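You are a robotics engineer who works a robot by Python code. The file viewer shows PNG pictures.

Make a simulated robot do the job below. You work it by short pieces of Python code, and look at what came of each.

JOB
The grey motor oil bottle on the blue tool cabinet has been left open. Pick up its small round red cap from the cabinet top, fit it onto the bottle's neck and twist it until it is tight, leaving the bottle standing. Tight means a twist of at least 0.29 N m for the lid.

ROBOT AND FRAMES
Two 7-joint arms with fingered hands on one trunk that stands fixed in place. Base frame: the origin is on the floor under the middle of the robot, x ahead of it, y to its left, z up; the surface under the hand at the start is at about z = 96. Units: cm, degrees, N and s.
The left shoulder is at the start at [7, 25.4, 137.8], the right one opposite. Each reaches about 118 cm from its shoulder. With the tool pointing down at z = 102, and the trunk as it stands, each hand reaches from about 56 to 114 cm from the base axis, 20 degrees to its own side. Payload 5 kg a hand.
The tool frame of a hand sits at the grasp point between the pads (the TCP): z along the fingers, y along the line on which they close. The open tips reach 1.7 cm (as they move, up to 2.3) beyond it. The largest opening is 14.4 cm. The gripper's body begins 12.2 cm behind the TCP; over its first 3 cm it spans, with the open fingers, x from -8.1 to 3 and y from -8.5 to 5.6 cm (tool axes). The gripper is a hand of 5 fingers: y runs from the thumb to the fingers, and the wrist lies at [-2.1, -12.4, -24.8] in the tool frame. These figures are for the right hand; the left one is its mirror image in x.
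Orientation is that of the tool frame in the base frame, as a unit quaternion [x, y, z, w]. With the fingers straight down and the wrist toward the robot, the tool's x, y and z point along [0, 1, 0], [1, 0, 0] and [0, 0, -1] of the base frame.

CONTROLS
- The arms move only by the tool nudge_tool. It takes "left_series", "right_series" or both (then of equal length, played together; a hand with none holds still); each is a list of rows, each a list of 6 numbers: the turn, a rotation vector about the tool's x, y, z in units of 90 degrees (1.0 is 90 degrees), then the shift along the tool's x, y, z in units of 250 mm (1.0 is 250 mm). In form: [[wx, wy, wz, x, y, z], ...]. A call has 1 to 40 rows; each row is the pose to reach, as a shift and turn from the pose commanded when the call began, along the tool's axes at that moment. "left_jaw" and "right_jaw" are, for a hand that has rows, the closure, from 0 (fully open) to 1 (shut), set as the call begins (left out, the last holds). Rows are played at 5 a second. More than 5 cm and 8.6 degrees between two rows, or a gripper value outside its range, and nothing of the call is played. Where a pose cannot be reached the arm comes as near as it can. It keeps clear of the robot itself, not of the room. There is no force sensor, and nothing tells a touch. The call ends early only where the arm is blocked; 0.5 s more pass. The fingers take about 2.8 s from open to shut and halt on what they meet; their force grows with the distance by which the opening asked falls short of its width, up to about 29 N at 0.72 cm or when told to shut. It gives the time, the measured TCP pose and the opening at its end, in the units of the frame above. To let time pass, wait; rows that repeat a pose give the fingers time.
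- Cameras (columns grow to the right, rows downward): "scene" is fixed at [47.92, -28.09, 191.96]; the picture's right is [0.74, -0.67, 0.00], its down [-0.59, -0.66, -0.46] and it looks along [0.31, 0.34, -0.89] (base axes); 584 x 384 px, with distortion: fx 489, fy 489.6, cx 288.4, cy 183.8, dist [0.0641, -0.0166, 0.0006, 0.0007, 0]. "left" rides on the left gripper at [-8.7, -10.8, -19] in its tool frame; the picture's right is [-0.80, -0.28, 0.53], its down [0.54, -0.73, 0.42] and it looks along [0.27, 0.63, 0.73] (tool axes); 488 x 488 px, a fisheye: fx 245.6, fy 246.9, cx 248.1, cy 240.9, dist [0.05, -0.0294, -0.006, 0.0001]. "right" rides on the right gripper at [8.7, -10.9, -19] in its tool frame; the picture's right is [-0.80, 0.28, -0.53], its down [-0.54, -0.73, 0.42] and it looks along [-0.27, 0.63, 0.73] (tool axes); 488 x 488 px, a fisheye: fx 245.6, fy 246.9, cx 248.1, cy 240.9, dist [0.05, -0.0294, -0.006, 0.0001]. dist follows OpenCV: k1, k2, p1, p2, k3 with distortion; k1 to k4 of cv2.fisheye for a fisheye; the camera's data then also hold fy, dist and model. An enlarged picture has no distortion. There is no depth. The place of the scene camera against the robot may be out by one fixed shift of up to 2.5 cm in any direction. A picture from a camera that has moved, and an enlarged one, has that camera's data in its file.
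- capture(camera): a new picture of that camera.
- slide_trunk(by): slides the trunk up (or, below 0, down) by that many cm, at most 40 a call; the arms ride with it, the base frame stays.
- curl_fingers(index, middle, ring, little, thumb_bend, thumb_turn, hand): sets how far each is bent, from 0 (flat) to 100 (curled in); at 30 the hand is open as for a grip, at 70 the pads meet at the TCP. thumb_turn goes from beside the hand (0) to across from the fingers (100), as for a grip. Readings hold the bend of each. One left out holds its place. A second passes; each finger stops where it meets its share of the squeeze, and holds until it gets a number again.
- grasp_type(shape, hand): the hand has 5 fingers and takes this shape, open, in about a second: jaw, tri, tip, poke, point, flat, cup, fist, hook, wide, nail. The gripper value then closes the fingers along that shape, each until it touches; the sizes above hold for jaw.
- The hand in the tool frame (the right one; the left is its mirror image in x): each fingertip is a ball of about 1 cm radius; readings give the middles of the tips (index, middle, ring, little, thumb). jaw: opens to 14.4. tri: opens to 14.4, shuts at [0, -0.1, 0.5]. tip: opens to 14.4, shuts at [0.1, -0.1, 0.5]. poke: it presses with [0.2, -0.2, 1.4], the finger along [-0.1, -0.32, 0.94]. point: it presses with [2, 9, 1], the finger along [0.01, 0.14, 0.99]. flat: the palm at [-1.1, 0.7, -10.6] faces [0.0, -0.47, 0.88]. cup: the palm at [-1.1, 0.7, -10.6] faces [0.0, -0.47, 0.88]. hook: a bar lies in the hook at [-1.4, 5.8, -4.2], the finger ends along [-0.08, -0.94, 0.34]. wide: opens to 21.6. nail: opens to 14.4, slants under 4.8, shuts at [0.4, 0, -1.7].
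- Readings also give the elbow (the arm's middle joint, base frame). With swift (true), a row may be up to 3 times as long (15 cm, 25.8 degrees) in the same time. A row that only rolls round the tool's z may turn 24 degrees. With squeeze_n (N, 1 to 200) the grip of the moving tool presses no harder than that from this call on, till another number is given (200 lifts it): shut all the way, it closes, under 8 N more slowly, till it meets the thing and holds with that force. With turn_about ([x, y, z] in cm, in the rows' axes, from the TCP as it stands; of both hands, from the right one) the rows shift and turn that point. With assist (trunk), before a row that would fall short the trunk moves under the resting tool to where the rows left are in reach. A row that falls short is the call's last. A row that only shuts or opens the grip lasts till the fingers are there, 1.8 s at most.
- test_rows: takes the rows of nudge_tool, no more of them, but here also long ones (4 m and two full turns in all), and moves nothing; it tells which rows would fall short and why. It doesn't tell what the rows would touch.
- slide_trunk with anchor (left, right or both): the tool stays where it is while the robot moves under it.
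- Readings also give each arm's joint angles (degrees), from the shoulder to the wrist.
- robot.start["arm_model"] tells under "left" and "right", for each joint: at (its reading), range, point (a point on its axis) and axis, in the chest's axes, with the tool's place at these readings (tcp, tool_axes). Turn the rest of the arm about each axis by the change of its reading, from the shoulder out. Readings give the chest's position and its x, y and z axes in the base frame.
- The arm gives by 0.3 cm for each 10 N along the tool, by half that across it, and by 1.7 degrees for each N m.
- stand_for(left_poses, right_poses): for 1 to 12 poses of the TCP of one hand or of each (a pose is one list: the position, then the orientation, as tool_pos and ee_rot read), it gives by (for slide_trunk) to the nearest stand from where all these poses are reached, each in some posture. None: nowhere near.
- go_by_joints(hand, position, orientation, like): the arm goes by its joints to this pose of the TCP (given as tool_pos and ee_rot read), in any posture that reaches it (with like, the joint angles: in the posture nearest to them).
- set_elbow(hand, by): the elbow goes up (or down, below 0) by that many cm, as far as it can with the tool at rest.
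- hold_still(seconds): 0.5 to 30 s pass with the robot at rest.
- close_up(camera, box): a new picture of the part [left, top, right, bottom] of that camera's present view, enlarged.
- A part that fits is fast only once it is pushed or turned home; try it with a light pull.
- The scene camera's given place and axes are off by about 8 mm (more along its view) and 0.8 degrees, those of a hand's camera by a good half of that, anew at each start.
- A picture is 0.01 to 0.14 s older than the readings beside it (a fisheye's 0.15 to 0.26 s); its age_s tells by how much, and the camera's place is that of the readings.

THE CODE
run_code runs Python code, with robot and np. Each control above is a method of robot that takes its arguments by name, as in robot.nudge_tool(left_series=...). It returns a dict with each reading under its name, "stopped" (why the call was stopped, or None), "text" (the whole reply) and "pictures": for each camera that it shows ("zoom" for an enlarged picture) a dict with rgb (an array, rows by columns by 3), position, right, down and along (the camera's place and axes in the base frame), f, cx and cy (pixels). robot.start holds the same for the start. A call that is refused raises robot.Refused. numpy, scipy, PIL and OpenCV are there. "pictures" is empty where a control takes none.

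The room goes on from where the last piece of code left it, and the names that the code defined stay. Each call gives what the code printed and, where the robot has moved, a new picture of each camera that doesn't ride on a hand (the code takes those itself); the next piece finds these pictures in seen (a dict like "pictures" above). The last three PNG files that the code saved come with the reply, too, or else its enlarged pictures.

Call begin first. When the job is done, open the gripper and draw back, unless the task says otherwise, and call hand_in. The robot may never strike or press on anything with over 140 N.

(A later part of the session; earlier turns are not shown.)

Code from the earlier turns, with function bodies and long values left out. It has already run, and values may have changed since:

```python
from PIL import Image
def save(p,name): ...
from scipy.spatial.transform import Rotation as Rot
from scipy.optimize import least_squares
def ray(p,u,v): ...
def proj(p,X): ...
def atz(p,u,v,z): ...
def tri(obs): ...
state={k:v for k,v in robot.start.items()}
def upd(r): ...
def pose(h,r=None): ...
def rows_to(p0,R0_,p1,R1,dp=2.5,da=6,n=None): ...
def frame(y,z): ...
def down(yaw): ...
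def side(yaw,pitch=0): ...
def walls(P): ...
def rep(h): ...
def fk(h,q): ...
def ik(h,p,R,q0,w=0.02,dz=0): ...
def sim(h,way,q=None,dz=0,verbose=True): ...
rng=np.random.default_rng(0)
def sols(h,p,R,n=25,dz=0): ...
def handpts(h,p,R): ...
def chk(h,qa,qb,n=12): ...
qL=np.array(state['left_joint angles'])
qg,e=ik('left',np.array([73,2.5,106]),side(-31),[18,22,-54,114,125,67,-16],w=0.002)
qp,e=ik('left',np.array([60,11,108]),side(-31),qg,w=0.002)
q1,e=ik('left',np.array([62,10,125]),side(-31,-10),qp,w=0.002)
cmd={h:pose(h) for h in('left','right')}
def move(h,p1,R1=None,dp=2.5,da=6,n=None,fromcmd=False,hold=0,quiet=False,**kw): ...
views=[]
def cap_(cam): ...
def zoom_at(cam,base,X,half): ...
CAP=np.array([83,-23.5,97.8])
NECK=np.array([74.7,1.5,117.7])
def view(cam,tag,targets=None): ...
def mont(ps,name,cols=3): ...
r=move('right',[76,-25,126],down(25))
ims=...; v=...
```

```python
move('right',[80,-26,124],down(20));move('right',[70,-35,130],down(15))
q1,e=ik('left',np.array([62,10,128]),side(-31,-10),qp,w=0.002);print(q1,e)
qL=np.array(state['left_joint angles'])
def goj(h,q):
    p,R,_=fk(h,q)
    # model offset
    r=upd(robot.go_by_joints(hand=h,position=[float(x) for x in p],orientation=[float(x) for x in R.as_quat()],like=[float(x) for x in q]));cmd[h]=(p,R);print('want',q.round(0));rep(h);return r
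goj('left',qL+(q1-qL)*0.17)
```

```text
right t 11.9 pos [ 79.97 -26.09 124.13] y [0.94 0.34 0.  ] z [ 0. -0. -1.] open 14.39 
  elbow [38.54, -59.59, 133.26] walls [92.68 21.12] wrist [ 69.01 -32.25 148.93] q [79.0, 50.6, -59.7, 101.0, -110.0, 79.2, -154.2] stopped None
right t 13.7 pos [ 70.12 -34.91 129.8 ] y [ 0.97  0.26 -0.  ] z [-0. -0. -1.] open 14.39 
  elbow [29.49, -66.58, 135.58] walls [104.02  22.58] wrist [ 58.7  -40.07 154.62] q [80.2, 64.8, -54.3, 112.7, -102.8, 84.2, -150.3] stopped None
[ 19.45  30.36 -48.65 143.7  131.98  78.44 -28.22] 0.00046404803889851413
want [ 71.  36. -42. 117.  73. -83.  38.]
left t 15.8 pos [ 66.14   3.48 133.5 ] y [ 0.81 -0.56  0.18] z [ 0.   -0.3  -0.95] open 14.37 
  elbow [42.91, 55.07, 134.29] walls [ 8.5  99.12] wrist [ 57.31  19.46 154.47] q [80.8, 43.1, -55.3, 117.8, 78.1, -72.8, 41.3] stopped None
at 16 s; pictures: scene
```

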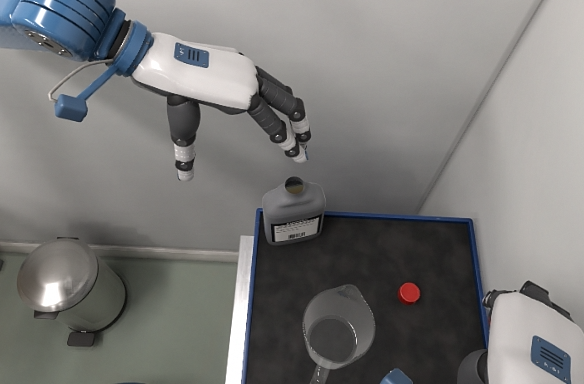

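```python
upd(robot.hold_still(seconds=0.5));rep('left')
v=view('left','L1');ims=[v['base'],v['cap'],v['neck']]
r=upd(robot.set_elbow(hand='left',by=-10));rep('left');print(r['text'][:200])
q1,e=ik('left',np.array([65,8,128]),side(-31,-5),qp,w=0.002);print(q1,e)
chk('left',np.array(state['left_joint angles']),q1,8)
mont(ims,'a.png')
```

```text
left t 16.3 pos [ 66.14   3.46 133.55] y [ 0.81 -0.56  0.18] z [ 0.01 -0.3  -0.95] open 14.37 
  elbow [43.04, 55.18, 134.07] walls [ 8.33 99.11] wrist [ 57.21  19.49 154.44] q [80.8, 43.2, -55.2, 117.9, 78.0, -72.6, 41.2] stopped None
left t 17.8 pos [ 66.02   3.52 133.55] y [ 0.81 -0.56  0.18] z [ 0.01 -0.3  -0.95] open 14.37 
  elbow [45.53, 48.91, 124.82] walls [11.   92.91] wrist [ 57.09  19.55 154.44] q [67.5, 33.2, -37.0, 118.1, 70.5, -87.4, 37.1] stopped None
t: 17.8
left_tool_pos: [66.02, 3.52, 133.55]
left_ee_rot: [0.881, 0.448, -0.066, 0.137]
left_opening: 14.37
left_shape: jaw
left_bend: [30.0, 30.0, 30.0, 30.0, 30.0, 97.0]
left_fingertips: [[-0.87, 8.
[ 24.17  27.2  -48.87 140.78 138.01  81.71 -33.7 ] 0.0006050675997083614
[ 68.  33. -37. 118.  70. -87.  37.] tcp [ 65.   4. 134.] el [ 45.  49. 125.] wr [ 56.  20. 155.] wall hand 17 el 11 minz 129 miny -5
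[ 62.  32. -38. 121.  79. -66.  28.] tcp [ 60.  -5. 135.] el [ 44.  49. 121.] wr [ 56.  18. 150.] wall hand 25 el 12 minz 127 miny -15
[ 57.  32. -40. 124.  87. -45.  19.] tcp [ 55. -11. 139.] el [ 43.  48. 118.] wr [ 54.  16. 145.] wall hand 30 el 14 minz 128 miny -19
[ 51.  31. -41. 127.  96. -24.  11.] tcp [ 51. -13. 144.] el [ 41.  47. 114.] wr [ 53.  15. 140.] wall hand 34 el 15 minz 132 miny -18
[ 46.  30. -43. 129. 104.  -3.   2.] tcp [ 51. -11. 149.] el [ 39.  47. 111.] wr [ 50.  13. 136.] wall hand 32 el 17 minz 136 miny -14
[ 40.  29. -44. 132. 113.  18.  -7.] tcp [ 54.  -7. 151.] el [ 36.  46. 108.] wr [ 48.  12. 132.] wall hand 28 el 20 minz 134 miny -13
[ 35.  29. -46. 135. 121.  39. -16.] tcp [ 59.  -1. 149.] el [ 33.  46. 105.] wr [ 44.  11. 129.] wall hand 22 el 22 minz 131 miny -9
[ 30.  28. -47. 138. 130.  61. -25.] tcp [ 64.   4. 140.] el [ 30.  45. 102.] wr [ 41.  11. 126.] wall hand 18 el 25 minz 125 miny -5
[ 24.  27. -49. 141. 138.  82. -34.] tcp [ 65.   8. 128.] el [ 27.  44. 100.] wr [ 38.  10. 124.] wall hand 16 el 28 minz 119 miny -1
at 18 s; pictures: scene, a.png
```

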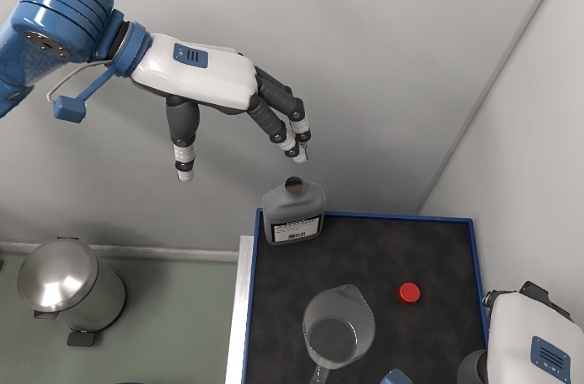

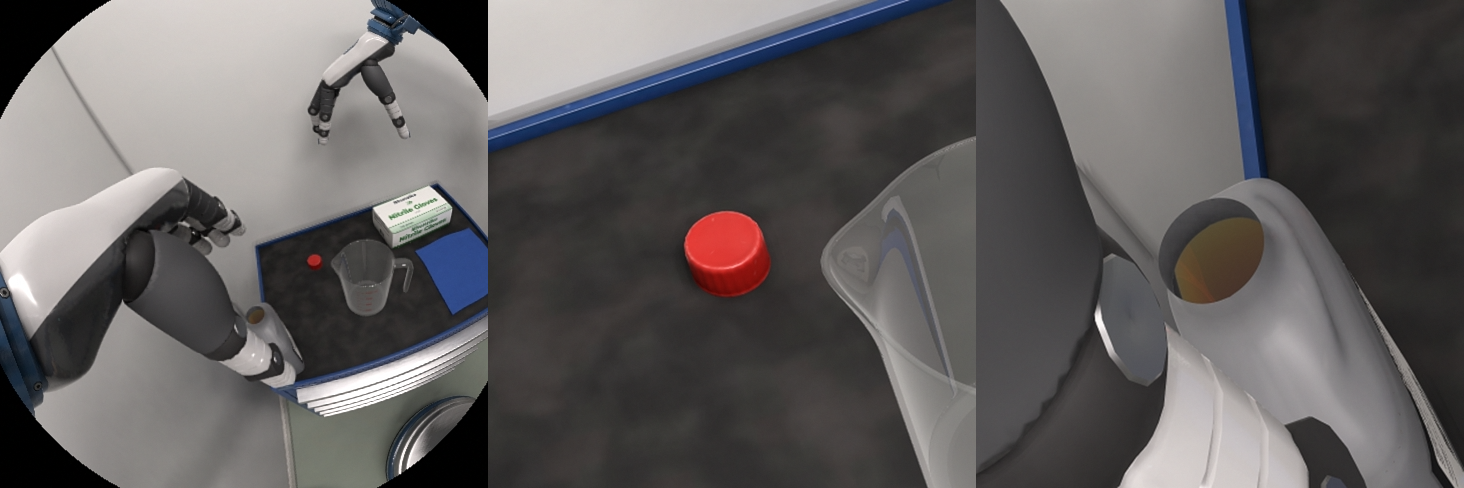

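```python
qL=np.array(state['left_joint angles'])
goj('left',qL+(q1-qL)*0.33)
v=view('left','L2');ims=[v['base'],v['cap'],v['neck']]
qL2=np.array(state['left_joint angles'])
chk('left',qL2,qL+(q1-qL)*0.75,6)
mont(ims,'a.png')
```

```text
want [ 53.  31. -41. 126.  93. -32.  14.]
left t 28.0 pos [ 51.92 -12.7  141.96] y [ 0.41 -0.46  0.79] z [-0.18 -0.89 -0.42] open 14.37 
  elbow [39.93, 55.6, 151.98] walls [ 10.23 101.61] wrist [ 53.24  15.07 141.68] q [-64.1, 135.9, 66.6, 126.8, 85.1, 23.5, 43.1] stopped None
[-64. 136.  67. 127.  85.  24.  43.] tcp [ 51. -12. 142.] el [ 40.  56. 152.] wr [ 52.  15. 142.] wall hand 33 el 10 minz 131 miny -19
[-48. 118.  48. 128.  91.  26.  33.] tcp [ 61.   5. 145.] el [ 27.  65. 152.] wr [ 52.  32. 143.] wall hand 15 el 13 minz 133 miny 0
[-31. 100.  29. 130.  97.  29.  23.] tcp [ 65.  22. 146.] el [ 15.  71. 145.] wr [ 48.  44. 139.] wall hand 3 el 17 minz 134 miny 19
[-15.  82.  10. 131. 103.  31.  14.] tcp [ 65.  32. 144.] el [  9.  72. 131.] wr [ 45.  47. 132.] wall hand -4 el 21 minz 131 miny 25
[  2.  64.  -8. 132. 109.  34.   4.] tcp [ 65.  30. 141.] el [ 11.  67. 117.] wr [ 45.  41. 125.] wall hand -3 el 22 minz 125 miny 22
[ 18.  47. -27. 134. 115.  37.  -6.] tcp [ 66.  18. 141.] el [ 21.  58. 107.] wr [ 47.  28. 124.] wall hand 5 el 22 minz 125 miny 10
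[ 35.  29. -46. 135. 121.  39. -16.] tcp [ 59.  -2. 148.] el [ 33.  46. 104.] wr [ 44.  11. 129.] wall hand 22 el 22 minz 130 miny -9
at 28 s; pictures: scene, a.png
```

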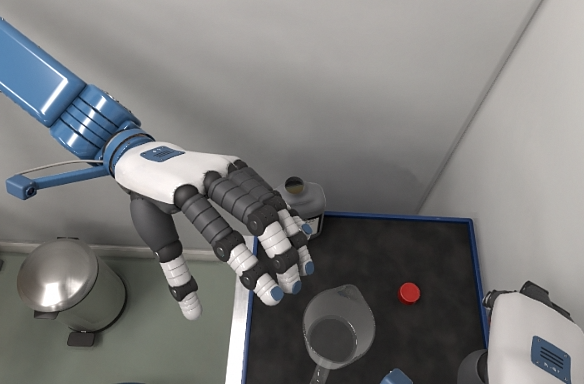

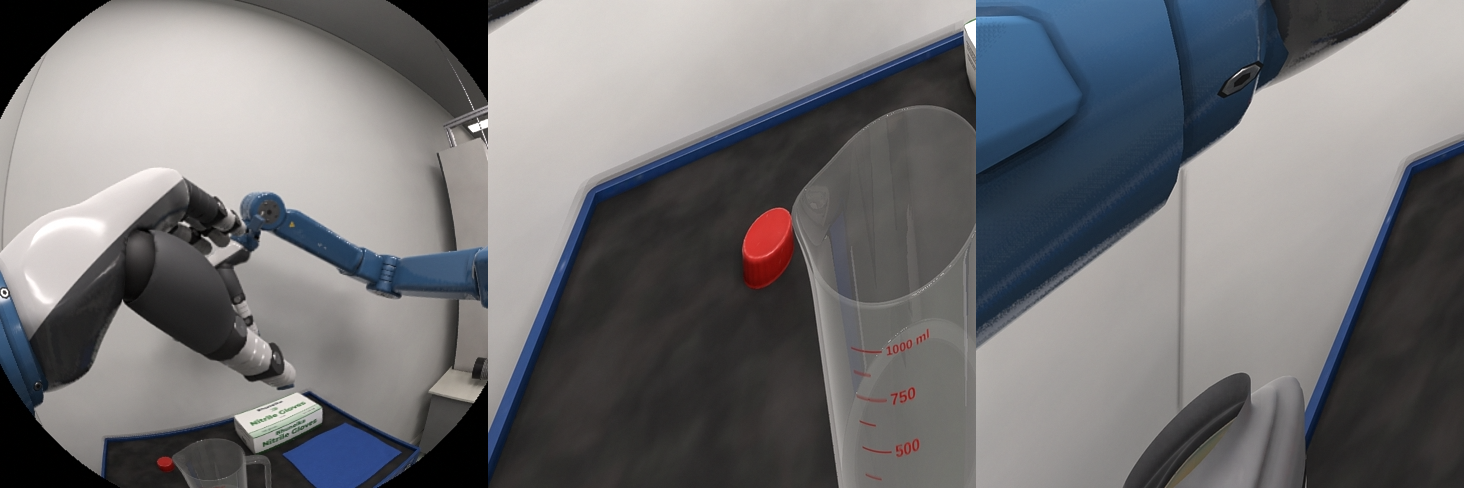

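```python
print(state['text'])
chk('left',qL,qL2,10)
for q,e in sols('left',*pose('left'),n=40): print(q.round(0),e.round(0))
import inspect
print([m for m in dir(robot) if not m.startswith('_')])
```

```text
t: 28.0
left_tool_pos: [51.92, -12.7, 141.96]
left_ee_rot: [0.833, 0.131, -0.188, 0.504]
left_opening: 14.37
left_shape: jaw
left_bend: [30.0, 30.0, 30.0, 30.0, 30.0, 97.0]
left_fingertips: [[-0.87, 8.09, 0.51], [1.58, 8.18, 0.69], [3.93, 8.2, 0.03], [6.08, 8.02, -2.69], [0.08, -8.25, 0.31]]
left_joint angles: [-64.1, 135.9, 66.6, 126.8, 85.1, 23.5, 43.1]
left_elbow: [39.93, 55.6, 151.98]
right_tool_pos: [70.15, -34.9, 129.77]
right_ee_rot: [0.61, 0.792, -0.002, -0.001]
right_opening: 14.39
right_shape: jaw
right_bend: [30.0, 30.0, 30.0, 30.0, 30.0, 97.0]
right_fingertips: [[0.85, 8.06, 0.53], [-1.54, 8.24, 0.66], [-3.96, 8.31, -0.07], [-6.11, 8.05, -2.73], [-0.05, -8.28, 0.29]]
right_joint angles: [78.9, 64.3, -52.9, 112.6, -103.3, 85.0, -150.5]
right_elbow: [30.06, -66.29, 135.32]
trunk travel left (down, up): [-47.5, 46.5]
chest position: [0.76, -0.13, 137.59]
chest axes: [[1.0, 0.0, -0.0051], [0.0, 1.0, 0.0011], [0.0051, -0.0011, 1.0]]
[ 68.  33. -37. 118.  70. -87.  37.] tcp [ 65.   4. 134.] el [ 45.  49. 125.] wr [ 56.  20. 155.] wall hand 17 el 11 minz 129 miny -5
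[ 54.  43. -27. 119.  72. -76.  38.] tcp [ 69.  13. 131.] el [ 37.  56. 120.] wr [ 57.  31. 149.] wall hand 6 el 12 minz 124 miny 6
[ 41.  54. -16. 120.  73. -65.  38.] tcp [ 70.  23. 130.] el [ 28.  63. 118.] wr [ 55.  41. 145.] wall hand -3 el 14 minz 122 miny 18
[ 28.  64.  -6. 121.  75. -54.  39.] tcp [ 70.  32. 130.] el [ 20.  67. 121.] wr [ 52.  48. 143.] wall hand -9 el 16 minz 121 miny 28
[ 15.  74.   4. 122.  76. -43.  40.] tcp [ 70.  38. 133.] el [ 14.  70. 127.] wr [ 49.  52. 144.] wall hand -12 el 18 minz 123 miny 34
[  2.  85.  15. 122.  78. -32.  40.] tcp [ 69.  39. 137.] el [ 10.  72. 134.] wr [ 47.  53. 147.] wall hand -11 el 19 minz 127 miny 35
[-11.  95.  25. 123.  79. -21.  41.] tcp [ 69.  34. 141.] el [ 11.  72. 142.] wr [ 48.  50. 150.] wall hand -7 el 19 minz 131 miny 29
[-25. 105.  36. 124.  81. -10.  41.] tcp [ 69.  25. 143.] el [ 15.  70. 149.] wr [ 50.  44. 151.] wall hand 0 el 17 minz 133 miny 19
[-38. 115.  46. 125.  82.   1.  42.] tcp [ 66.  12. 143.] el [ 23.  67. 154.] wr [ 52.  35. 150.] wall hand 10 el 15 minz 133 miny 5
[-51. 126.  56. 126.  84.  12.  42.] tcp [ 60.  -1. 142.] el [ 31.  62. 155.] wr [ 53.  25. 146.] wall hand 21 el 12 minz 131 miny -9
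[-64. 136.  67. 127.  85.  24.  43.] tcp [ 51. -12. 142.] el [ 40.  56. 152.] wr [ 52.  15. 142.] wall hand 33 el 10 minz 131 miny -19
[ 36.  -5. -12. 126.  76. -74.   9.] [ 37.  21. 102.]
[ 34. -17.  -5. 126.  71. -87.   6.] [ 35.  11. 103.]
[ 34. -24.  -0. 126.  68. -94.   3.] [ 34.   6. 104.]
[  41.   12.  -23.  126.  -97.   55. -167.] [ 40.  34. 105.]
[ 41.  13. -23. 126.  83. -54.  13.] [ 40.  34. 105.]
[ 42.  15. -25. 126.  84. -51.  14.] [ 40.  36. 106.]
[ 58.  35. -47. 126.  95. -26.  14.] [ 42.  50. 119.]
[ 64.  39. -54. 126. 100. -20.  12.] [ 42.  52. 123.]
[ 67.  41. -58. 126. 103. -16.  10.] [ 42.  54. 125.]
[ 74.  43. -66. 126. 114. -10.   1.] [ 42.  55. 129.]
[ 77.  44. -69. 126. -56.   8. 173.] [ 42.  56. 131.]
[ 81.  45. -74. 126. -35.   6. 153.] [ 42.  56. 133.]
[ 83.  45. -76. 126. -24.   5. 142.] [ 42.  56. 134.]
[ 83.  45. -76. 126. 156.  -5. -38.] [ 42.  56. 134.]
[ 84.  46. -78. 126.  -9.   5. 128.] [ 42.  56. 135.]
[  87.   46.  -81.  126. -165.   -5.  -76.] [ 42.  57. 136.]
[  87.   46.  -81.  126. -165.   -5.  -76.] [ 42.  57. 136.]
[  87.   46.  -81.  126. -165.   -5.  -76.] [ 42.  57. 136.]
[ 88.  46. -82. 126.  23.   5.  97.] [ 42.  57. 137.]
[ 88.  46. -82. 126.  28.   5.  92.] [ 42.  57. 137.]
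[  89.   46.  -83.  126. -149.   -5.  -91.] [ 42.  57. 137.]
[ 91.  46. -86. 126.  45.   6.  76.] [ 42.  57. 139.]
[ 92.  46. -87. 126.  51.   7.  70.] [ 42.  57. 139.]
[ -67.  136.   69.  126.  -98.  -22. -135.] [ 40.  56. 151.]
[ -67.  136.   69.  126.  -98.  -22. -135.] [ 40.  56. 151.]
[-58. 139.  58. 126.  87.  30.  44.] [ 40.  54. 156.]
[ 123.   40. -123.  126.  -92.  -31. -136.] [ 39.  53. 157.]
[-52. 142.  51. 126.  90.  36.  43.] [ 39.  52. 160.]
[ -51.  143.   51.  126.  -90.  -37. -137.] [ 39.  51. 160.]
[-45. 148.  43. 126.  93.  44.  44.] [ 38.  48. 165.]
[-45. 148.  43. 126.  93.  44.  44.] [ 38.  48. 165.]
[ -45.  148.   43.  126.  -87.  -44. -136.] [ 38.  48. 165.]
[ -45.  148.   43.  126.  -87.  -44. -136.] [ 38.  48. 165.]
['Refused', 'start']
at 28 s; pictures: none, as the robot has not moved
```

```python
out=[]
for i in range(20000):
    q=rng.uniform([60,35,-90,118,95,50,-50],[85,60,-55,136,140,80,30]);p,R,pts=fk('left',q)
    if p[2]>138 and abs(pts[3][2]-132)<5 and np.linalg.norm(p-[7,72,138])<86:
        out.append((p[0]+p[1],q,p,R,pts))
out.sort(key=lambda o:o[0]);print(len(out))
for o in out[:8]: print(round(o[0]),o[1].round(0),o[2].round(0),'z',o[3].apply([0,0,1]),'y',o[3].apply([0,1,0]),'el',o[4][3].round(0),'wr',o[4][5].round(0))
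```

```text
3680
38 [ 83.  38. -64. 136.  97.  59.   5.] [ 37.   1. 174.] z [-0.19 -0.74  0.64] y [0.09 0.64 0.76] el [ 46.  51. 135.] wr [ 43.  11. 149.]
40 [ 80.  41. -63. 136.  98.  52.  24.] [ 39.   1. 173.] z [-0.32 -0.75  0.58] y [0.34 0.48 0.81] el [ 44.  54. 133.] wr [ 44.  13. 148.]
42 [ 83.  45. -66. 135.  96.  53.   0.] [ 41.   1. 172.] z [-0.04 -0.84  0.54] y [-0.07  0.54  0.84] el [ 42.  56. 135.] wr [ 45.  15. 148.]
42 [ 84.  39. -69. 136. 102.  65.  21.] [ 40.   2. 173.] z [-0.28 -0.66  0.7 ] y [0.4  0.58 0.71] el [ 45.  52. 135.] wr [ 44.  10. 147.]
42 [ 83.  44. -69. 135.  98.  55.  19.] [ 42.   1. 170.] z [-0.21 -0.8   0.56] y [0.28 0.5  0.82] el [ 43.  55. 134.] wr [ 46.  14. 146.]
44 [ 82.  40. -63. 136. 101.  63.   9.] [ 39.   4. 175.] z [-0.18 -0.68  0.71] y [0.19 0.68 0.7 ] el [ 45.  53. 134.] wr [ 43.  12. 149.]
44 [ 84.  39. -62. 134.  97.  67.   3.] [ 38.   6. 178.] z [-0.17 -0.63  0.76] y [0.01 0.77 0.64] el [ 45.  53. 135.] wr [ 44.  12. 151.]
44 [ 83.  38. -55. 133.  97.  59. -20.] [ 39.   6. 181.] z [ 0.04 -0.64  0.77] y [-0.35  0.71  0.61] el [ 46.  52. 135.] wr [ 44.  13. 155.]
at 28 s; pictures: none, as the robot has not moved
```

```python
o2=sorted([o for o in out if o[1][5]>52],key=lambda o:np.linalg.norm(o[2]-[52,3,152]))
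for o in o2[:8]: print(round(o[0]),o[1].round(0),o[2].round(0),'z',o[3].apply([0,0,1]),'y',o[3].apply([0,1,0]),'el',o[4][3].round(0),'wr',o[4][5].round(0))
```

```text
58 [ 74.  47. -89. 136.  99.  79.  -5.] [ 54.   4. 152.] z [ 0.34 -0.73  0.59] y [0.22 0.67 0.71] el [ 40.  57. 128.] wr [ 45.  14. 127.]
56 [ 75.  49. -89. 133.  96.  67.  15.] [ 54.   2. 151.] z [ 0.13 -0.84  0.53] y [0.44 0.52 0.73] el [ 39.  59. 129.] wr [ 47.  16. 128.]
57 [ 79.  49. -89. 132.  96.  71.  18.] [ 54.   3. 154.] z [ 0.08 -0.81  0.59] y [0.41 0.56 0.72] el [ 40.  58. 131.] wr [ 49.  16. 130.]
55 [ 83.  50. -90. 132.  97.  65.  25.] [ 53.   2. 156.] z [-0.01 -0.85  0.53] y [0.48 0.46 0.75] el [ 39.  59. 134.] wr [ 49.  17. 133.]
61 [ 70.  59. -80. 135.  99.  52.  27.] [ 55.   6. 151.] z [ 0.1  -0.9   0.42] y [0.58 0.39 0.72] el [ 33.  64. 129.] wr [ 47.  23. 130.]
56 [ 78.  42. -88. 131.  98.  80.  22.] [ 53.   3. 156.] z [ 0.02 -0.68  0.73] y [0.49 0.65 0.58] el [ 43.  54. 130.] wr [ 48.  11. 130.]
58 [ 75.  55. -86. 134. 104.  53.  27.] [ 56.   2. 149.] z [ 0.06 -0.92  0.4 ] y [0.67 0.33 0.67] el [ 36.  62. 130.] wr [ 47.  20. 130.]
60 [ 74.  52. -83. 134.  96.  65. -22.] [ 57.   4. 152.] z [ 0.49 -0.76  0.43] y [-0.1   0.44  0.89] el [ 37.  60. 129.] wr [ 48.  18. 130.]
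at 28 s; pictures: none, as the robot has not moved
```

```python
r=goj('left',o2[2][1]);print(r['text'])
```

```text
Traceback (most recent call last):
  File "code16", line 2, in <module>
    r=goj('left',o2[2][1]);print(r['text'])
  File "code10", line 8, in goj
    r=upd(robot.go_by_joints(hand=h,position=[float(x) for x in p],orientation=[float(x) for x in R.as_quat()],like=[float(x) for x in q]));cmd[h]=(p,R);print('want',q.round(0));rep(h);return r
          ~~~~~~~~~~~~~~~~~~^^^^^^^^^^^^^^^^^^^^^^^^^^^^^^^^^^^^^^^^^^^^^^^^^^^^^^^^^^^^^^^^^^^^^^^^^^^^^^^^^^^^^^^^^^^^^^^^^^^^^^^^^^^^^^
Refused: it found no way there; nothing moved
at 28 s; pictures: scene
```

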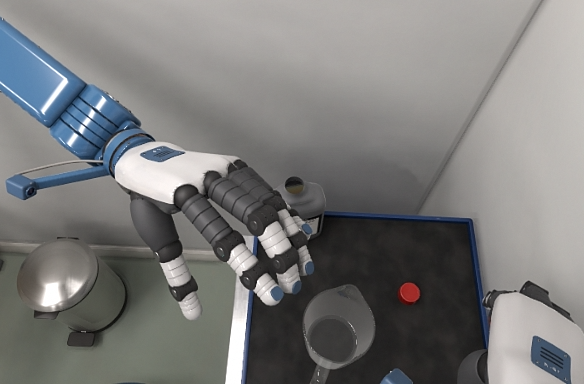

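```python
def sim2(h,way,q=None,step=5):
    q=np.array(state[h+'_joint angles']) if q is None else q;p,R=pose(h)
    for p1,R1 in way:
        p1=np.array(p1,float);rv=(R.inv()*R1).as_rotvec();n=int(max(1,np.linalg.norm(p1-p)/2,np.degrees(np.linalg.norm(rv))/4))
        for i in range(1,n+1):
            pp,RR=p+(p1-p)*i/n,R*Rot.from_rotvec(rv*i/n);q,e=ik(h,pp,RR,q);pts=fk(h,q)[2];H=handpts(h,pp,RR)
            if i%step==0 or i==n: print(pp.round(0),'q',q.round(0),'el',pts[3].round(0),'wr',pts[5].round(0),'handwall %.0f err %.2f'%(min(min(walls(x)) for x in H),e))
        p,R=p1,R1
    return q
q=sim2('left',[([54,12,128],side(-70,10)),([46,27,113],side(-62,0))],step=3)
p,R=pose('left');print(robot.test_rows(left_series=rows_to(p,R,[54,12,128],side(-70,10)))['text'])
```

```text
[ 52.  -9. 140.] q [-66. 130.  64. 132. 102.  25.  31.] el [ 38.  59. 149.] wr [ 50.  19. 138.] handwall 30 err 0.03
[ 53.  -5. 138.] q [-65. 125.  58. 137. 116.  29.  22.] el [ 35.  62. 148.] wr [ 46.  22. 135.] handwall 26 err 0.02
[ 53.  -1. 135.] q [-64. 121.  53. 142. 127.  34.  18.] el [ 32.  64. 147.] wr [ 43.  25. 133.] handwall 24 err 0.01
[ 53.   3. 133.] q [-63. 116.  48. 145. 135.  36.  16.] el [ 28.  66. 146.] wr [ 40.  27. 131.] handwall 22 err 0.64
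[ 54.   7. 131.] q [-63. 111.  45. 145. 139.  34.  19.] el [ 25.  68. 144.] wr [ 40.  30. 130.] handwall 19 err 2.47
[ 54.  11. 129.] q [-60. 106.  41. 145. 146.  32.  19.] el [ 21.  70. 143.] wr [ 39.  33. 129.] handwall 17 err 3.94
[ 54.  12. 128.] q [-58. 104.  39. 145. 150.  31.  19.] el [ 20.  70. 142.] wr [ 39.  34. 129.] handwall 17 err 4.34
[ 52.  16. 124.] q [-66.  95.  36. 145. 129.  31.  28.] el [ 14.  72. 138.] wr [ 35.  37. 122.] handwall 16 err 4.09
[ 50.  20. 120.] q [-67.  87.  27. 145. 113.  33.  35.] el [  7.  72. 134.] wr [ 30.  40. 117.] handwall 15 err 2.72
[ 47.  24. 116.] q [-67.  76.  21. 145. 103.  31.  38.] el [ -1.  71. 131.] wr [ 26.  41. 114.] handwall 14 err 0.46
[ 46.  27. 113.] q [-67.  69.  19. 142.  90.  28.  47.] el [ -6.  69. 128.] wr [ 23.  43. 111.] handwall 13 err 0.04
left hand would fall short: row 8, 9, 10, 11, 12, 13 (row 8: joint 4 at its end (1 is at the shoulder); short by 1.7 cm and 5.0 degrees; the last pose is in reach with the trunk moved by 15.0 cm; with assist the robot looks for a place from which the rows are in reach)
left fingertips at the last pose, as now bent (base frame): [[61.9, 14.3, 128.8], [61.9, 14.6, 126.3], [61.7, 15.6, 124.2], [60.4, 18.4, 122.5], [46.4, 9.1, 127.9]]
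at 28 s; pictures: scene
```

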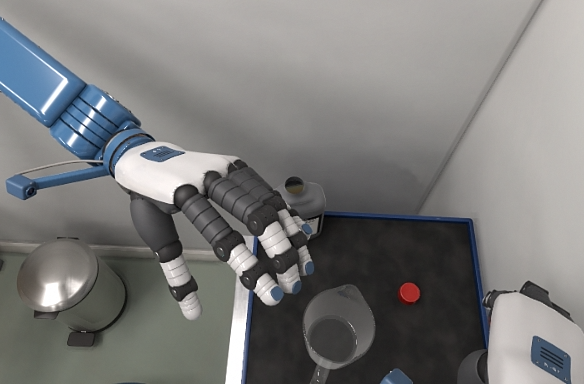

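```python
q=sim2('left',[([54,3,126],side(-85,15)),([50,16,112],side(-80,10)),([46,26,106],side(-65,0))],step=3)
p,R=pose('left');print(robot.test_rows(left_series=rows_to(p,R,[54,3,126],side(-85,15)))['text'])
```

```text
[ 52. -10. 139.] q [-66. 132.  64. 131. 101.  24.  33.] el [ 38.  58. 150.] wr [ 50.  18. 138.] handwall 30 err 0.03
[ 53.  -7. 136.] q [-64. 129.  58. 135. 117.  27.  26.] el [ 37.  60. 150.] wr [ 48.  20. 136.] handwall 28 err 0.02
[ 53.  -4. 134.] q [-62. 127.  52. 139. 128.  30.  22.] el [ 35.  61. 150.] wr [ 45.  22. 134.] handwall 26 err 0.01
[ 53.  -2. 131.] q [-60. 125.  46. 142. 138.  33.  20.] el [ 33.  62. 150.] wr [ 43.  24. 132.] handwall 24 err 0.01
[ 54.   1. 128.] q [-58. 123.  41. 145. 148.  35.  20.] el [ 32.  63. 150.] wr [ 41.  25. 131.] handwall 23 err 0.01
[ 54.   3. 126.] q [-57. 122.  38. 145. 153.  34.  21.] el [ 31.  64. 150.] wr [ 40.  27. 130.] handwall 22 err 0.61
[ 53.   7. 121.] q [-64. 113.  36. 145. 140.  33.  22.] el [ 26.  68. 144.] wr [ 38.  31. 125.] handwall 20 err 0.54
[ 51.  12. 117.] q [-67. 107.  29. 144. 125.  33.  29.] el [ 22.  70. 141.] wr [ 35.  34. 120.] handwall 18 err 0.03
[ 50.  16. 112.] q [-67. 103.  20. 140. 107.  36.  41.] el [ 19.  71. 139.] wr [ 33.  38. 114.] handwall 16 err 0.03
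[ 48.  21. 109.] q [-67. 103.   8. 138.  97.  51.  47.] el [ 18.  71. 139.] wr [ 29.  41. 109.] handwall 15 err 0.06
[ 46.  26. 106.] q [-67. 100.  -0. 135.  91.  60.  52.] el [ 16.  71. 138.] wr [ 24.  44. 105.] handwall 14 err 1.10
left hand would fall short: row 11, 12 (row 11: joint 4 at its end (1 is at the shoulder); short by 1.8 cm and 5.0 degrees; the last pose is in reach with the trunk moved by 5.0 cm; with assist the robot looks for a place from which the rows are in reach)
left fingertips at the last pose, as now bent (base frame): [[62.2, 3.1, 126.8], [62.2, 3.7, 124.3], [62.2, 4.8, 122.2], [61.7, 8.0, 120.8], [45.8, 2.2, 125.9]]
at 28 s; pictures: scene
```

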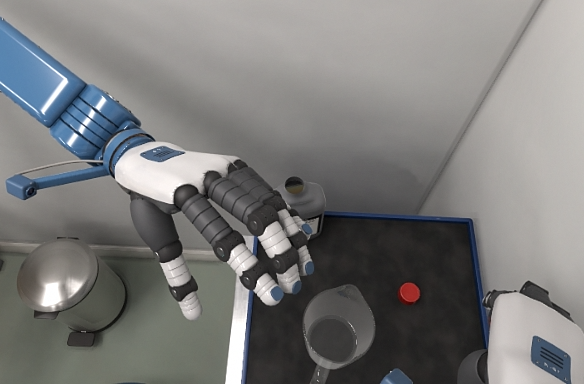

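```python
upd(robot.slide_trunk(by=10));rep('left');rep('right')
for h in cmd: cmd[h]=pose(h)
q=sim2('left',[([54,3,130],side(-88,15)),([47,16,118],side(-80,10)),([40,26,114],side(-65,0))],step=3)
p,R=pose('left');print(robot.test_rows(left_series=rows_to(p,R,[54,3,130],side(-88,15)))['text'])
```

```text
left t 29.8 pos [ 52.03 -12.52 151.91] y [ 0.41 -0.46  0.79] z [-0.18 -0.89 -0.42] open 14.37 
  elbow [40.14, 55.84, 162.05] walls [  9.92 101.63] wrist [ 53.35  15.25 151.63] q [-64.5, 135.8, 66.7, 126.8, 84.7, 23.5, 43.1] stopped None
right t 29.8 pos [ 70.14 -34.92 139.84] y [ 0.97  0.26 -0.  ] z [-0.  0. -1.] open 14.39 
  elbow [29.39, -66.65, 145.78] walls [104.14  22.6 ] wrist [ 58.73 -40.15 164.65] q [78.8, 64.8, -53.4, 112.9, -103.1, 84.1, -150.3] stopped None
[ 52. -10. 148.] q [-67. 132.  62. 130.  99.  24.  35.] el [ 39.  58. 160.] wr [ 51.  18. 147.] handwall 30 err 0.03
[ 53.  -7. 144.] q [-67. 129.  56. 134. 112.  27.  28.] el [ 37.  60. 159.] wr [ 48.  21. 143.] handwall 27 err 0.02
[ 53.  -4. 140.] q [-67. 127.  51. 138. 122.  30.  24.] el [ 35.  61. 158.] wr [ 45.  23. 140.] handwall 25 err 0.01
[ 54.  -1. 135.] q [-67. 124.  45. 140. 131.  33.  23.] el [ 34.  62. 157.] wr [ 43.  25. 137.] handwall 24 err 0.01
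[ 54.   2. 131.] q [-67. 123.  40. 141. 138.  34.  24.] el [ 33.  63. 156.] wr [ 41.  27. 135.] handwall 22 err 0.01
[ 54.   3. 130.] q [-67. 122.  39. 142. 140.  35.  24.] el [ 33.  64. 156.] wr [ 41.  27. 134.] handwall 22 err 0.00
[ 52.   7. 126.] q [-67. 118.  28. 142. 126.  39.  31.] el [ 30.  66. 154.] wr [ 37.  31. 130.] handwall 21 err 0.02
[ 49.  12. 122.] q [-67. 116.  17. 141. 113.  46.  38.] el [ 28.  67. 153.] wr [ 34.  35. 125.] handwall 19 err 0.02
[ 47.  16. 118.] q [-67. 120.   5. 139. 102.  58.  46.] el [ 30.  66. 154.] wr [ 30.  38. 120.] handwall 18 err 0.12
[ 44.  21. 116.] q [-67. 104.  -1. 138.  92.  56.  47.] el [ 19.  71. 149.] wr [ 24.  42. 117.] handwall 18 err 1.16
[ 40.  26. 114.] q [-57.  80. -11. 134.  76.  49.  53.] el [  2.  71. 140.] wr [ 18.  43. 112.] handwall 18 err 0.01
every row is in reach
left fingertips at the last pose, as now bent (base frame): [[62.1, 2.5, 130.8], [62.2, 3.0, 128.4], [62.2, 4.2, 126.3], [61.8, 7.4, 124.9], [45.7, 2.4, 129.9]]
at 30 s; pictures: scene
```

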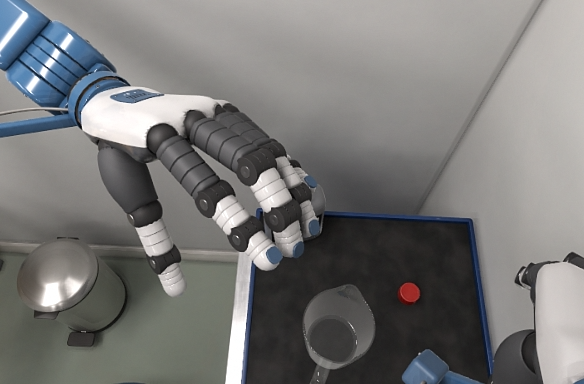

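```python
move('left',[54,3,129],side(-88,15))
q=sim2('left',[([45,26,121],side(-77,10))],step=2)
p,R=pose('left');print(robot.test_rows(left_series=rows_to(p,R,[45,26,121],side(-77,10)))['text'])
```

```text
left t 32.9 pos [ 53.94   2.94 129.25] y [ 1.    0.03 -0.  ] z [ 0.03 -0.97 -0.26] open 14.38 
  elbow [35.77, 60.13, 161.51] walls [  9.97 107.75] wrist [ 40.76  27.03 133.64] q [-58.7, 130.3, 26.8, 142.1, 132.5, 42.8, 36.2] stopped None
[ 53.   6. 128.] q [-59. 124.  23. 143. 127.  41.  37.] el [ 32.  63. 159.] wr [ 39.  30. 132.] handwall 21 err 0.01
[ 51.  10. 127.] q [-58. 117.  19. 143. 121.  39.  37.] el [ 28.  66. 157.] wr [ 37.  33. 130.] handwall 19 err 0.01
[ 50.  14. 125.] q [-55. 109.  13. 143. 114.  35.  38.] el [ 22.  69. 154.] wr [ 34.  37. 129.] handwall 18 err 0.02
[ 48.  17. 124.] q [-46.  98.   3. 142. 106.  29.  41.] el [ 14.  72. 150.] wr [ 32.  40. 127.] handwall 16 err 0.07
[ 47.  21. 123.] q [-34. 105. -17. 141.  95.  39.  52.] el [ 16.  71. 155.] wr [ 30.  43. 126.] handwall 15 err 0.04
[ 46.  24. 122.] q [-32. 109. -27. 139.  89.  48.  57.] el [ 17.  70. 158.] wr [ 28.  46. 124.] handwall 14 err 0.01
[ 45.  26. 121.] q [-31. 110. -30. 138.  87.  51.  59.] el [ 17.  70. 159.] wr [ 27.  47. 123.] handwall 13 err 0.01
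every row is in reach
left fingertips at the last pose, as now bent (base frame): [[53.1, 27.2, 121.6], [53.2, 27.6, 119.1], [53.1, 28.6, 117.0], [52.1, 31.5, 115.3], [37.1, 23.9, 120.7]]
at 33 s; pictures: scene
```

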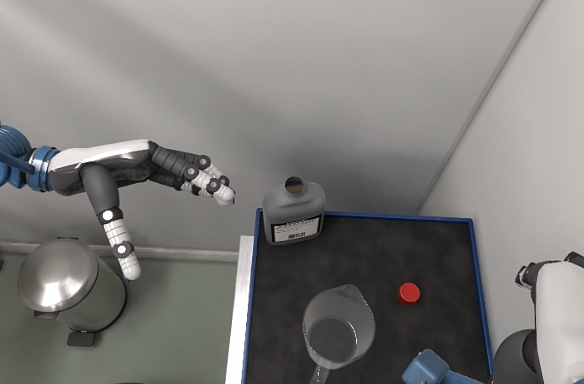

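```python
pa,Ra=pose('left');pb,Rb=np.array([45,26,121.]),side(-77,10);rv=(Ra.inv()*Rb).as_rotvec()
q=np.array([-46,90,3,142,106,29,41.])
def f(x):
    q=np.r_[-46,90,x[:5]];s=x[5];a,B,_=fk('left',q)
    return np.r_[a-(pa+(pb-pa)*s),np.degrees((B.inv()*Ra*Rot.from_rotvec(rv*s)).as_rotvec())]
s=least_squares(f,[3,142,106,29,41,0.7]);print(s.x,s.cost)
mo=pa-fk('left',state['left_joint angles'])[0];print('model offset',mo)
sx=s.x[5];ps,Rs=pa+(pb-pa)*sx+mo,Ra*Rot.from_rotvec(rv*sx)
move('left',ps,Rs)
r=upd(robot.set_elbow(hand='left',by=-25));rep('left');print(r['text'][-400:])
```

```text
[  6.08 142.29 106.98  20.47  36.82   0.64] 7.101825756503696e-28
model offset [ 0.63  0.   -0.26]
left t 34.8 pos [ 49.    17.74 123.53] y [0.99 0.15 0.01] z [ 0.15 -0.97 -0.2 ] open 14.38 
  elbow [16.41, 71.37, 152.45] walls [ 15.71 129.39] wrist [ 33.02  40.32 126.37] q [-43.0, 102.4, -2.0, 141.9, 102.5, 33.1, 45.2] stopped None
left t 36.1 pos [ 48.99  17.61 123.53] y [0.99 0.15 0.01] z [ 0.15 -0.97 -0.2 ] open 14.38 
  elbow [10.67, 71.83, 146.42] walls [ 19.45 133.78] wrist [ 33.06  40.22 126.4 ] q [-48.5, 91.9, 8.3, 141.8, 104.9, 22.0, 39.5] stopped None
.0, 97.0]
right_fingertips: [[0.85, 8.06, 0.53], [-1.54, 8.24, 0.66], [-3.96, 8.31, -0.07], [-6.11, 8.05, -2.73], [-0.05, -8.28, 0.29]]
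right_joint angles: [79.1, 64.4, -53.1, 112.4, -103.0, 84.4, -150.6]
right_elbow: [29.61, -66.17, 145.21]
trunk travel left (down, up): [-57.5, 36.5]
chest position: [0.61, 0.05, 147.52]
chest axes: [[1.0, 0.0, -0.0038], [0.0, 1.0, -0.0001], [0.0038, 0.0001, 1.0]]
at 36 s; pictures: scene
```

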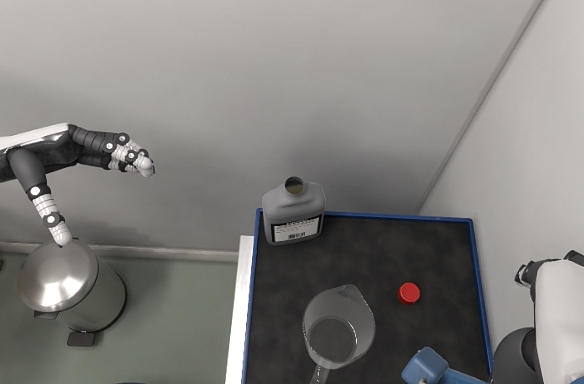

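```python
print(r['text'][:120]); print([k for k in r.keys()])
r=upd(robot.set_elbow(hand='left',by=-20));rep('left');print([ (k,v) for k,v in r.items() if 'elbow' in k])
```

```text
t: 36.1
left_tool_pos: [48.99, 17.61, 123.53]
left_ee_rot: [0.507, 0.586, -0.411, 0.48]
left_opening: 14.38
left_shape: 
['stopped', 'text', 't', 'left_tool_pos', 'left_ee_rot', 'left_opening', 'left_shape', 'left_bend', 'left_fingertips', 'left_joint angles', 'left_elbow', 'left hand out of reach, approached as far as the arm can', 'right_tool_pos', 'right_ee_rot', 'right_opening', 'right_shape', 'right_bend', 'right_fingertips', 'right_joint angles', 'right_elbow', 'trunk travel left (down, up)', 'chest position', 'chest axes', 'pictures']
left t 37.0 pos [ 49.02  17.61 123.52] y [0.99 0.15 0.01] z [ 0.15 -0.97 -0.2 ] open 14.38 
  elbow [10.31, 72.51, 145.45] walls [ 19.22 134.51] wrist [ 33.04  40.18 126.43] q [-48.1, 90.7, 8.8, 142.0, 105.9, 20.7, 38.4] stopped None
[('left_elbow', [10.31, 72.51, 145.45]), ('right_elbow', [29.25, -66.57, 145.55])]
at 37 s; pictures: scene
```

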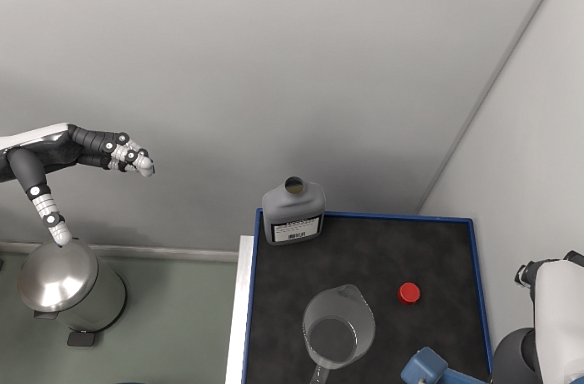

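```python
qa=np.array(state['left_joint angles']);qb=qa.copy();qb[1]=72;qb[3]-=5;qb[5]+=10
chk('left',qa,qb,3)
mo=pose('left')[0]-fk('left',qa)[0]
pb,Rb,_=fk('left',qb);pb=pb+mo;print(pb,Rb.as_matrix().T)
q=sim2('left',[(pb,Rb)],step=2)
```

```text
[-48.  91.   9. 142. 106.  21.  38.] tcp [ 48.  18. 124.] el [ 10.  72. 145.] wr [ 32.  40. 127.] wall hand 16 el 20 minz 115 miny 14
[-48.  84.   9. 140. 106.  24.  38.] tcp [ 51.  22. 124.] el [  6.  72. 142.] wr [ 32.  42. 125.] wall hand 12 el 22 minz 116 miny 17
[-48.  78.   9. 139. 106.  27.  38.] tcp [ 53.  26. 124.] el [  2.  71. 139.] wr [ 31.  43. 123.] wall hand 9 el 26 minz 116 miny 20
[-48.  72.   9. 137. 106.  31.  38.] tcp [ 54.  30. 124.] el [ -1.  70. 135.] wr [ 30.  44. 121.] wall hand 6 el 29 minz 115 miny 24
[ 54.78  30.2  123.82] [[ 0.03 -0.02 -1.  ]
 [ 0.83  0.56  0.02]
 [ 0.56 -0.83  0.03]]
[ 51.  21. 124.] q [-49.  86.   9. 140. 105.  24.  39.] el [  7.  72. 143.] wr [ 32.  42. 125.] handwall 12 err 0.02
[ 52.  25. 124.] q [-50.  81.   9. 139. 105.  28.  40.] el [  4.  72. 140.] wr [ 31.  43. 123.] handwall 10 err 0.00
[ 54.  28. 124.] q [-48.  78.   7. 137. 105.  32.  40.] el [  2.  71. 138.] wr [ 31.  44. 121.] handwall 7 err 0.01
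[ 55.  30. 124.] q [-47.  76.   6. 136. 106.  35.  40.] el [  1.  71. 137.] wr [ 31.  44. 121.] handwall 6 err 0.01
at 37 s; pictures: none, as the robot has not moved
```

```python
p,R=pose('left');pb=p+[-3.5,2,-4]
q=sim2('left',[(pb,R)],step=2)
move('left',pb,R,dp=1.2)
r=upd(robot.set_elbow(hand='left',by=-15));rep('left')
```

```text
[ 46.  20. 120.] q [-55.  83.  11. 140.  89.  17.  48.] el [  5.  72. 141.] wr [ 29.  42. 122.] handwall 17 err 0.09
left t 38.5 pos [ 45.54  19.66 119.45] y [0.99 0.15 0.01] z [ 0.15 -0.97 -0.2 ] open 14.38 
  elbow [0.32, 70.6, 137.42] walls [ 27.64 140.23] wrist [ 29.56  42.23 122.36] q [-51.4, 74.9, 10.3, 140.3, 79.0, 9.3, 54.7] stopped None
left t 40.5 pos [ 45.53  19.64 119.45] y [0.99 0.15 0.  ] z [ 0.15 -0.97 -0.2 ] open 14.38 
  elbow [-3.5, 68.82, 133.0] walls [ 31.6  141.67] wrist [ 29.55  42.21 122.34] q [-47.5, 67.5, 10.3, 140.5, 28.8, 2.1, 103.1] stopped None
at 41 s; pictures: scene
```

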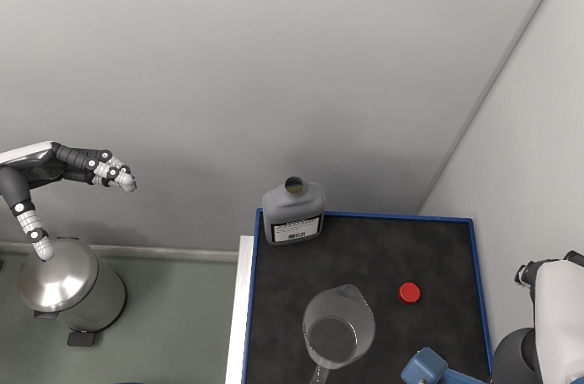

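```python
qa=np.array(state['left_joint angles'])
qp,e=ik('left',np.array([56,13.5,110]),side(-31),[5,37,-54,125,121,71,-14],w=0.002);print(qp,e)
qA=np.array([-40,55,3,138,50,25,80.]);qB=np.array([-20,42,-22,135,95,52,25.])
chk('left',qa,qA,3);chk('left',qA,qB,4);chk('left',qB,qp,4)
```

```text
[ -0.79  40.99 -56.26 127.68 111.3   69.9   -1.55] 0.0002689714593358712
[-48.  68.  10. 140.  29.   2. 103.] tcp [ 45.  20. 120.] el [ -4.  69. 133.] wr [ 29.  42. 123.] wall hand 17 el 32 minz 111 miny 16
[-45.  63.   8. 140.  36.  10.  95.] tcp [ 45.  20. 123.] el [ -5.  67. 130.] wr [ 28.  42. 121.] wall hand 17 el 34 minz 114 miny 16
[-42.  59.   5. 139.  43.  17.  88.] tcp [ 46.  21. 127.] el [ -7.  66. 127.] wr [ 28.  41. 120.] wall hand 16 el 36 minz 116 miny 16
[-40.  55.   3. 138.  50.  25.  80.] tcp [ 47.  23. 130.] el [ -8.  64. 125.] wr [ 28.  40. 119.] wall hand 14 el 38 minz 116 miny 16
[-40.  55.   3. 138.  50.  25.  80.] tcp [ 47.  23. 130.] el [ -8.  64. 125.] wr [ 28.  40. 119.] wall hand 14 el 38 minz 116 miny 16
[-35.  52.  -3. 137.  61.  32.  66.] tcp [ 48.  24. 131.] el [ -7.  62. 121.] wr [ 29.  38. 117.] wall hand 13 el 39 minz 116 miny 16
[-30.  48. -10. 136.  72.  38.  52.] tcp [ 50.  26. 132.] el [ -6.  60. 118.] wr [ 29.  35. 116.] wall hand 11 el 40 minz 116 miny 17
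[-25.  45. -16. 136.  84.  45.  39.] tcp [ 53.  27. 130.] el [ -4.  58. 115.] wr [ 30.  32. 115.] wall hand 10 el 40 minz 115 miny 17
[-20.  42. -22. 135.  95.  52.  25.] tcp [ 55.  27. 127.] el [ -2.  56. 113.] wr [ 31.  28. 114.] wall hand 8 el 40 minz 113 miny 17
[-20.  42. -22. 135.  95.  52.  25.] tcp [ 55.  27. 127.] el [ -2.  56. 113.] wr [ 31.  28. 114.] wall hand 8 el 40 minz 113 miny 17
[-15.  42. -31. 133.  99.  56.  18.] tcp [ 56.  24. 123.] el [  0.  55. 112.] wr [ 31.  24. 112.] wall hand 10 el 39 minz 110 miny 14
[-10.  41. -39. 131. 103.  61.  12.] tcp [ 57.  21. 119.] el [  3.  55. 111.] wr [ 30.  21. 111.] wall hand 12 el 37 minz 107 miny 10
[ -6.  41. -48. 130. 107.  65.   5.] tcp [ 57.  17. 115.] el [  5.  54. 110.] wr [ 29.  18. 109.] wall hand 15 el 35 minz 104 miny 7
[ -1.  41. -56. 128. 111.  70.  -2.] tcp [ 56.  13. 110.] el [  8.  54. 110.] wr [ 28.  16. 108.] wall hand 18 el 34 minz 102 miny 5
at 41 s; pictures: none, as the robot has not moved
```

```python
RA=fk('left',qA)[1];RB=fk('left',qB)[1]
q=sim2('left',[([45,19,128],RA),([50,16,124],RB),([56,13.5,112],side(-31))],step=3)
move('left',[45,19,128],RA,dp=1.5,da=3)
```

```text
[ 45.  19. 123.] q [-42.  56.   5. 140.  27.   9. 100.] el [ -8.  65. 126.] wr [ 28.  41. 120.] handwall 17 err 0.01
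[ 45.  19. 127.] q [-39.  45.   2. 139.  26.  15.  97.] el [-11.  59. 120.] wr [ 27.  38. 117.] handwall 18 err 0.01
[ 45.  19. 128.] q [-38.  42.   0. 139.  25.  18.  96.] el [-12.  57. 118.] wr [ 27.  37. 117.] handwall 18 err 0.01
[ 47.  18. 127.] q [-36.  24.  -3. 139.  22.  13.  89.] el [-16.  44. 111.] wr [ 25.  30. 114.] handwall 19 err 0.01
[ 48.  17. 125.] q [-36.   6.  -6. 137.  19.  12.  82.] el [-18.  30. 108.] wr [ 25.  24. 112.] handwall 20 err 0.01
[ 50.  16. 124.] q [-37. -11.  -9. 134.  15.  15.  75.] el [-18.  16. 108.] wr [ 25.  16. 111.] handwall 20 err 0.01
[ 53.  15. 118.] q [-36. -14.  -7. 132.  12.   4.  70.] el [-17.  14. 109.] wr [ 26.  16. 110.] handwall 19 err 0.01
[ 56.  14. 112.] q [-33. -19.  -4. 130.   6.  -7.  65.] el [-15.  10. 108.] wr [ 28.  16. 110.] handwall 18 err 0.01
left t 43.3 pos [ 44.97  18.93 128.04] y [0.9  0.38 0.23] z [ 0.32 -0.91  0.26] open 14.38 
  elbow [-12.28, 56.49, 118.02] walls [ 46.53 139.16] wrist [ 26.52  36.42 116.77] q [-39.1, 41.7, 1.1, 139.9, 25.5, 18.0, 95.3] stopped None
at 43 s; pictures: scene
```

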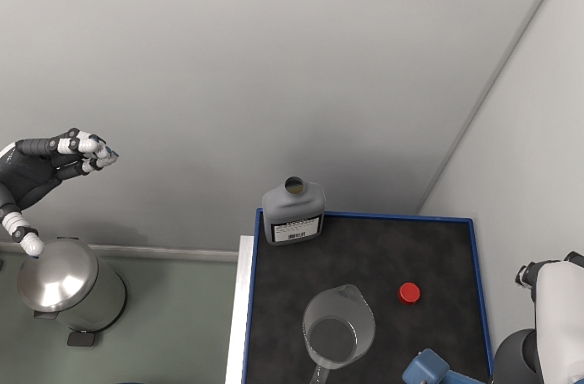

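```python
pa,Ra=pose('left');rv=(Ra.inv()*RB).as_rotvec()
for s in(0.33,0.66,1):
    move('left',pa+(np.array([50,16,124])-pa)*s,Ra*Rot.from_rotvec(rv*s),dp=1.5,da=3)
    by=118-state['left_elbow'][2]
    if by>1: upd(robot.set_elbow(hand='left',by=float(by)));rep('left')
    if state['left_joint angles'][5]<10 or state['left_joint angles'][1]<25: break
```

```text
left t 45.6 pos [ 46.66  17.97 126.65] y [0.81 0.57 0.17] z [ 0.49 -0.8   0.34] open 14.38 
  elbow [-16.35, 44.72, 111.25] walls [ 57.73 133.71] wrist [ 25.1   30.39 114.23] q [-37.5, 24.3, -2.8, 139.6, 23.6, 13.7, 87.8] stopped None
left t 47.6 pos [ 46.67  18.25 126.7 ] y [0.8  0.57 0.17] z [ 0.5  -0.8   0.34] open 14.38 
  elbow [-7.82, 59.06, 118.41] walls [ 41.56 137.82] wrist [ 25.05  30.56 114.28] q [-32.7, 47.4, -17.1, 139.7, 71.0, 33.7, 44.3] stopped None
left t 49.0 pos [ 48.13  16.6  125.26] y [0.68 0.73 0.1 ] z [ 0.65 -0.66  0.39] open 14.38 
  elbow [-10.83, 49.07, 111.15] walls [ 50.75 132.89] wrist [ 24.44  23.37 112.36] q [-30.9, 31.8, -21.3, 138.1, 73.3, 34.5, 31.9] stopped None
left t 50.8 pos [ 48.2   16.82 125.27] y [0.68 0.73 0.1 ] z [ 0.65 -0.65  0.39] open 14.38 
  elbow [3.68, 61.43, 117.49] walls [ 31.75 131.36] wrist [ 24.48  23.54 112.42] q [-10.5, 53.8, -48.5, 138.2, 86.3, 62.3, 25.1] stopped None
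left t 52.2 pos [ 49.97  15.85 124.23] y [0.51 0.86 0.02] z [ 0.77 -0.46  0.45] open 14.38 
  elbow [2.51, 53.36, 109.86] walls [ 38.28 126.49] wrist [ 25.48  16.26 111.07] q [-10.2, 40.2, -48.9, 134.5, 85.6, 68.5, 18.2] stopped None
left t 54.6 pos [ 49.91  15.97 124.17] y [0.51 0.86 0.01] z [ 0.77 -0.47  0.45] open 14.38 
  elbow [20.98, 59.17, 117.7] walls [ 21.11 117.53] wrist [ 25.38  16.39 111.08] q [24.8, 50.3, -88.2, 134.8, 95.0, 96.7, 18.1] stopped None
at 55 s; pictures: scene
```

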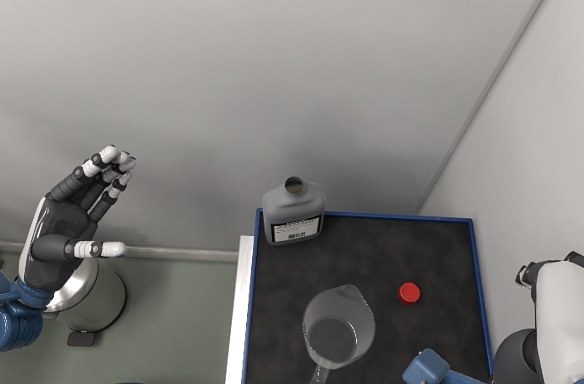

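```python
q=sim2('left',[([55,13,118],side(-31)),([57,12,108],side(-31)),([73,2.5,106],side(-31))],step=4)
move('left',[55,13,118],side(-31));upd(robot.hold_still(seconds=0.5))
v=view('left','L3');ims=[v['base'],v['cap'],v['neck']]
move('left',[56,12.5,108],side(-31));upd(robot.hold_still(seconds=0.5))
v=view('left','L4');ims+=[v['base'],v['cap'],v['neck']]
mont(ims,'a.png')
```

```text
[ 53.  14. 120.] q [ 27.  50. -87. 137. 113.  93.   6.] el [ 22.  59. 118.] wr [ 26.  16. 114.] handwall 19 err 0.01
[ 55.  13. 118.] q [ 29.  49. -85. 138. 122.  93.  -1.] el [ 23.  58. 118.] wr [ 27.  15. 116.] handwall 19 err 0.01
[ 57.  12. 110.] q [ 27.  46. -87. 127. 119.  90.   7.] el [ 23.  56. 116.] wr [ 29.  14. 108.] handwall 19 err 0.00
[ 57.  12. 108.] q [ 26.  45. -88. 124. 118.  89.   9.] el [ 23.  56. 115.] wr [ 29.  14. 106.] handwall 19 err 0.00
[ 64.   8. 107.] q [ 31.  38. -85. 116. 124.  86.   8.] el [ 27.  51. 114.] wr [ 36.  10. 105.] handwall 17 err 0.00
[ 71.   4. 106.] q [ 35.  31. -83. 106. 127.  82.   8.] el [ 31.  46. 113.] wr [ 44.   6. 104.] handwall 15 err 0.00
[ 73.   2. 106.] q [ 36.  29. -83. 103. 128.  81.   8.] el [ 32.  45. 113.] wr [ 45.   5. 104.] handwall 14 err 0.00
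left t 56.1 pos [ 55.05  13.04 117.89] y [0.52 0.86 0.  ] z [ 0.86 -0.52  0.  ] open 14.38 
  elbow [23.26, 58.41, 118.21] walls [ 20.04 115.38] wrist [ 27.42  15.27 115.7 ] q [28.6, 49.1, -86.1, 138.7, 121.1, 93.5, -1.0] stopped None
left t 58.4 pos [ 55.89  12.47 107.93] y [ 0.51  0.86 -0.  ] z [ 0.86 -0.51 -0.  ] open 14.38 
  elbow [22.31, 56.36, 115.8] walls [ 22.16 114.6 ] wrist [ 28.22  14.38 105.91] q [25.5, 45.7, -88.5, 125.7, 116.9, 90.9, 8.6] stopped None
at 59 s; pictures: scene, a.png
```

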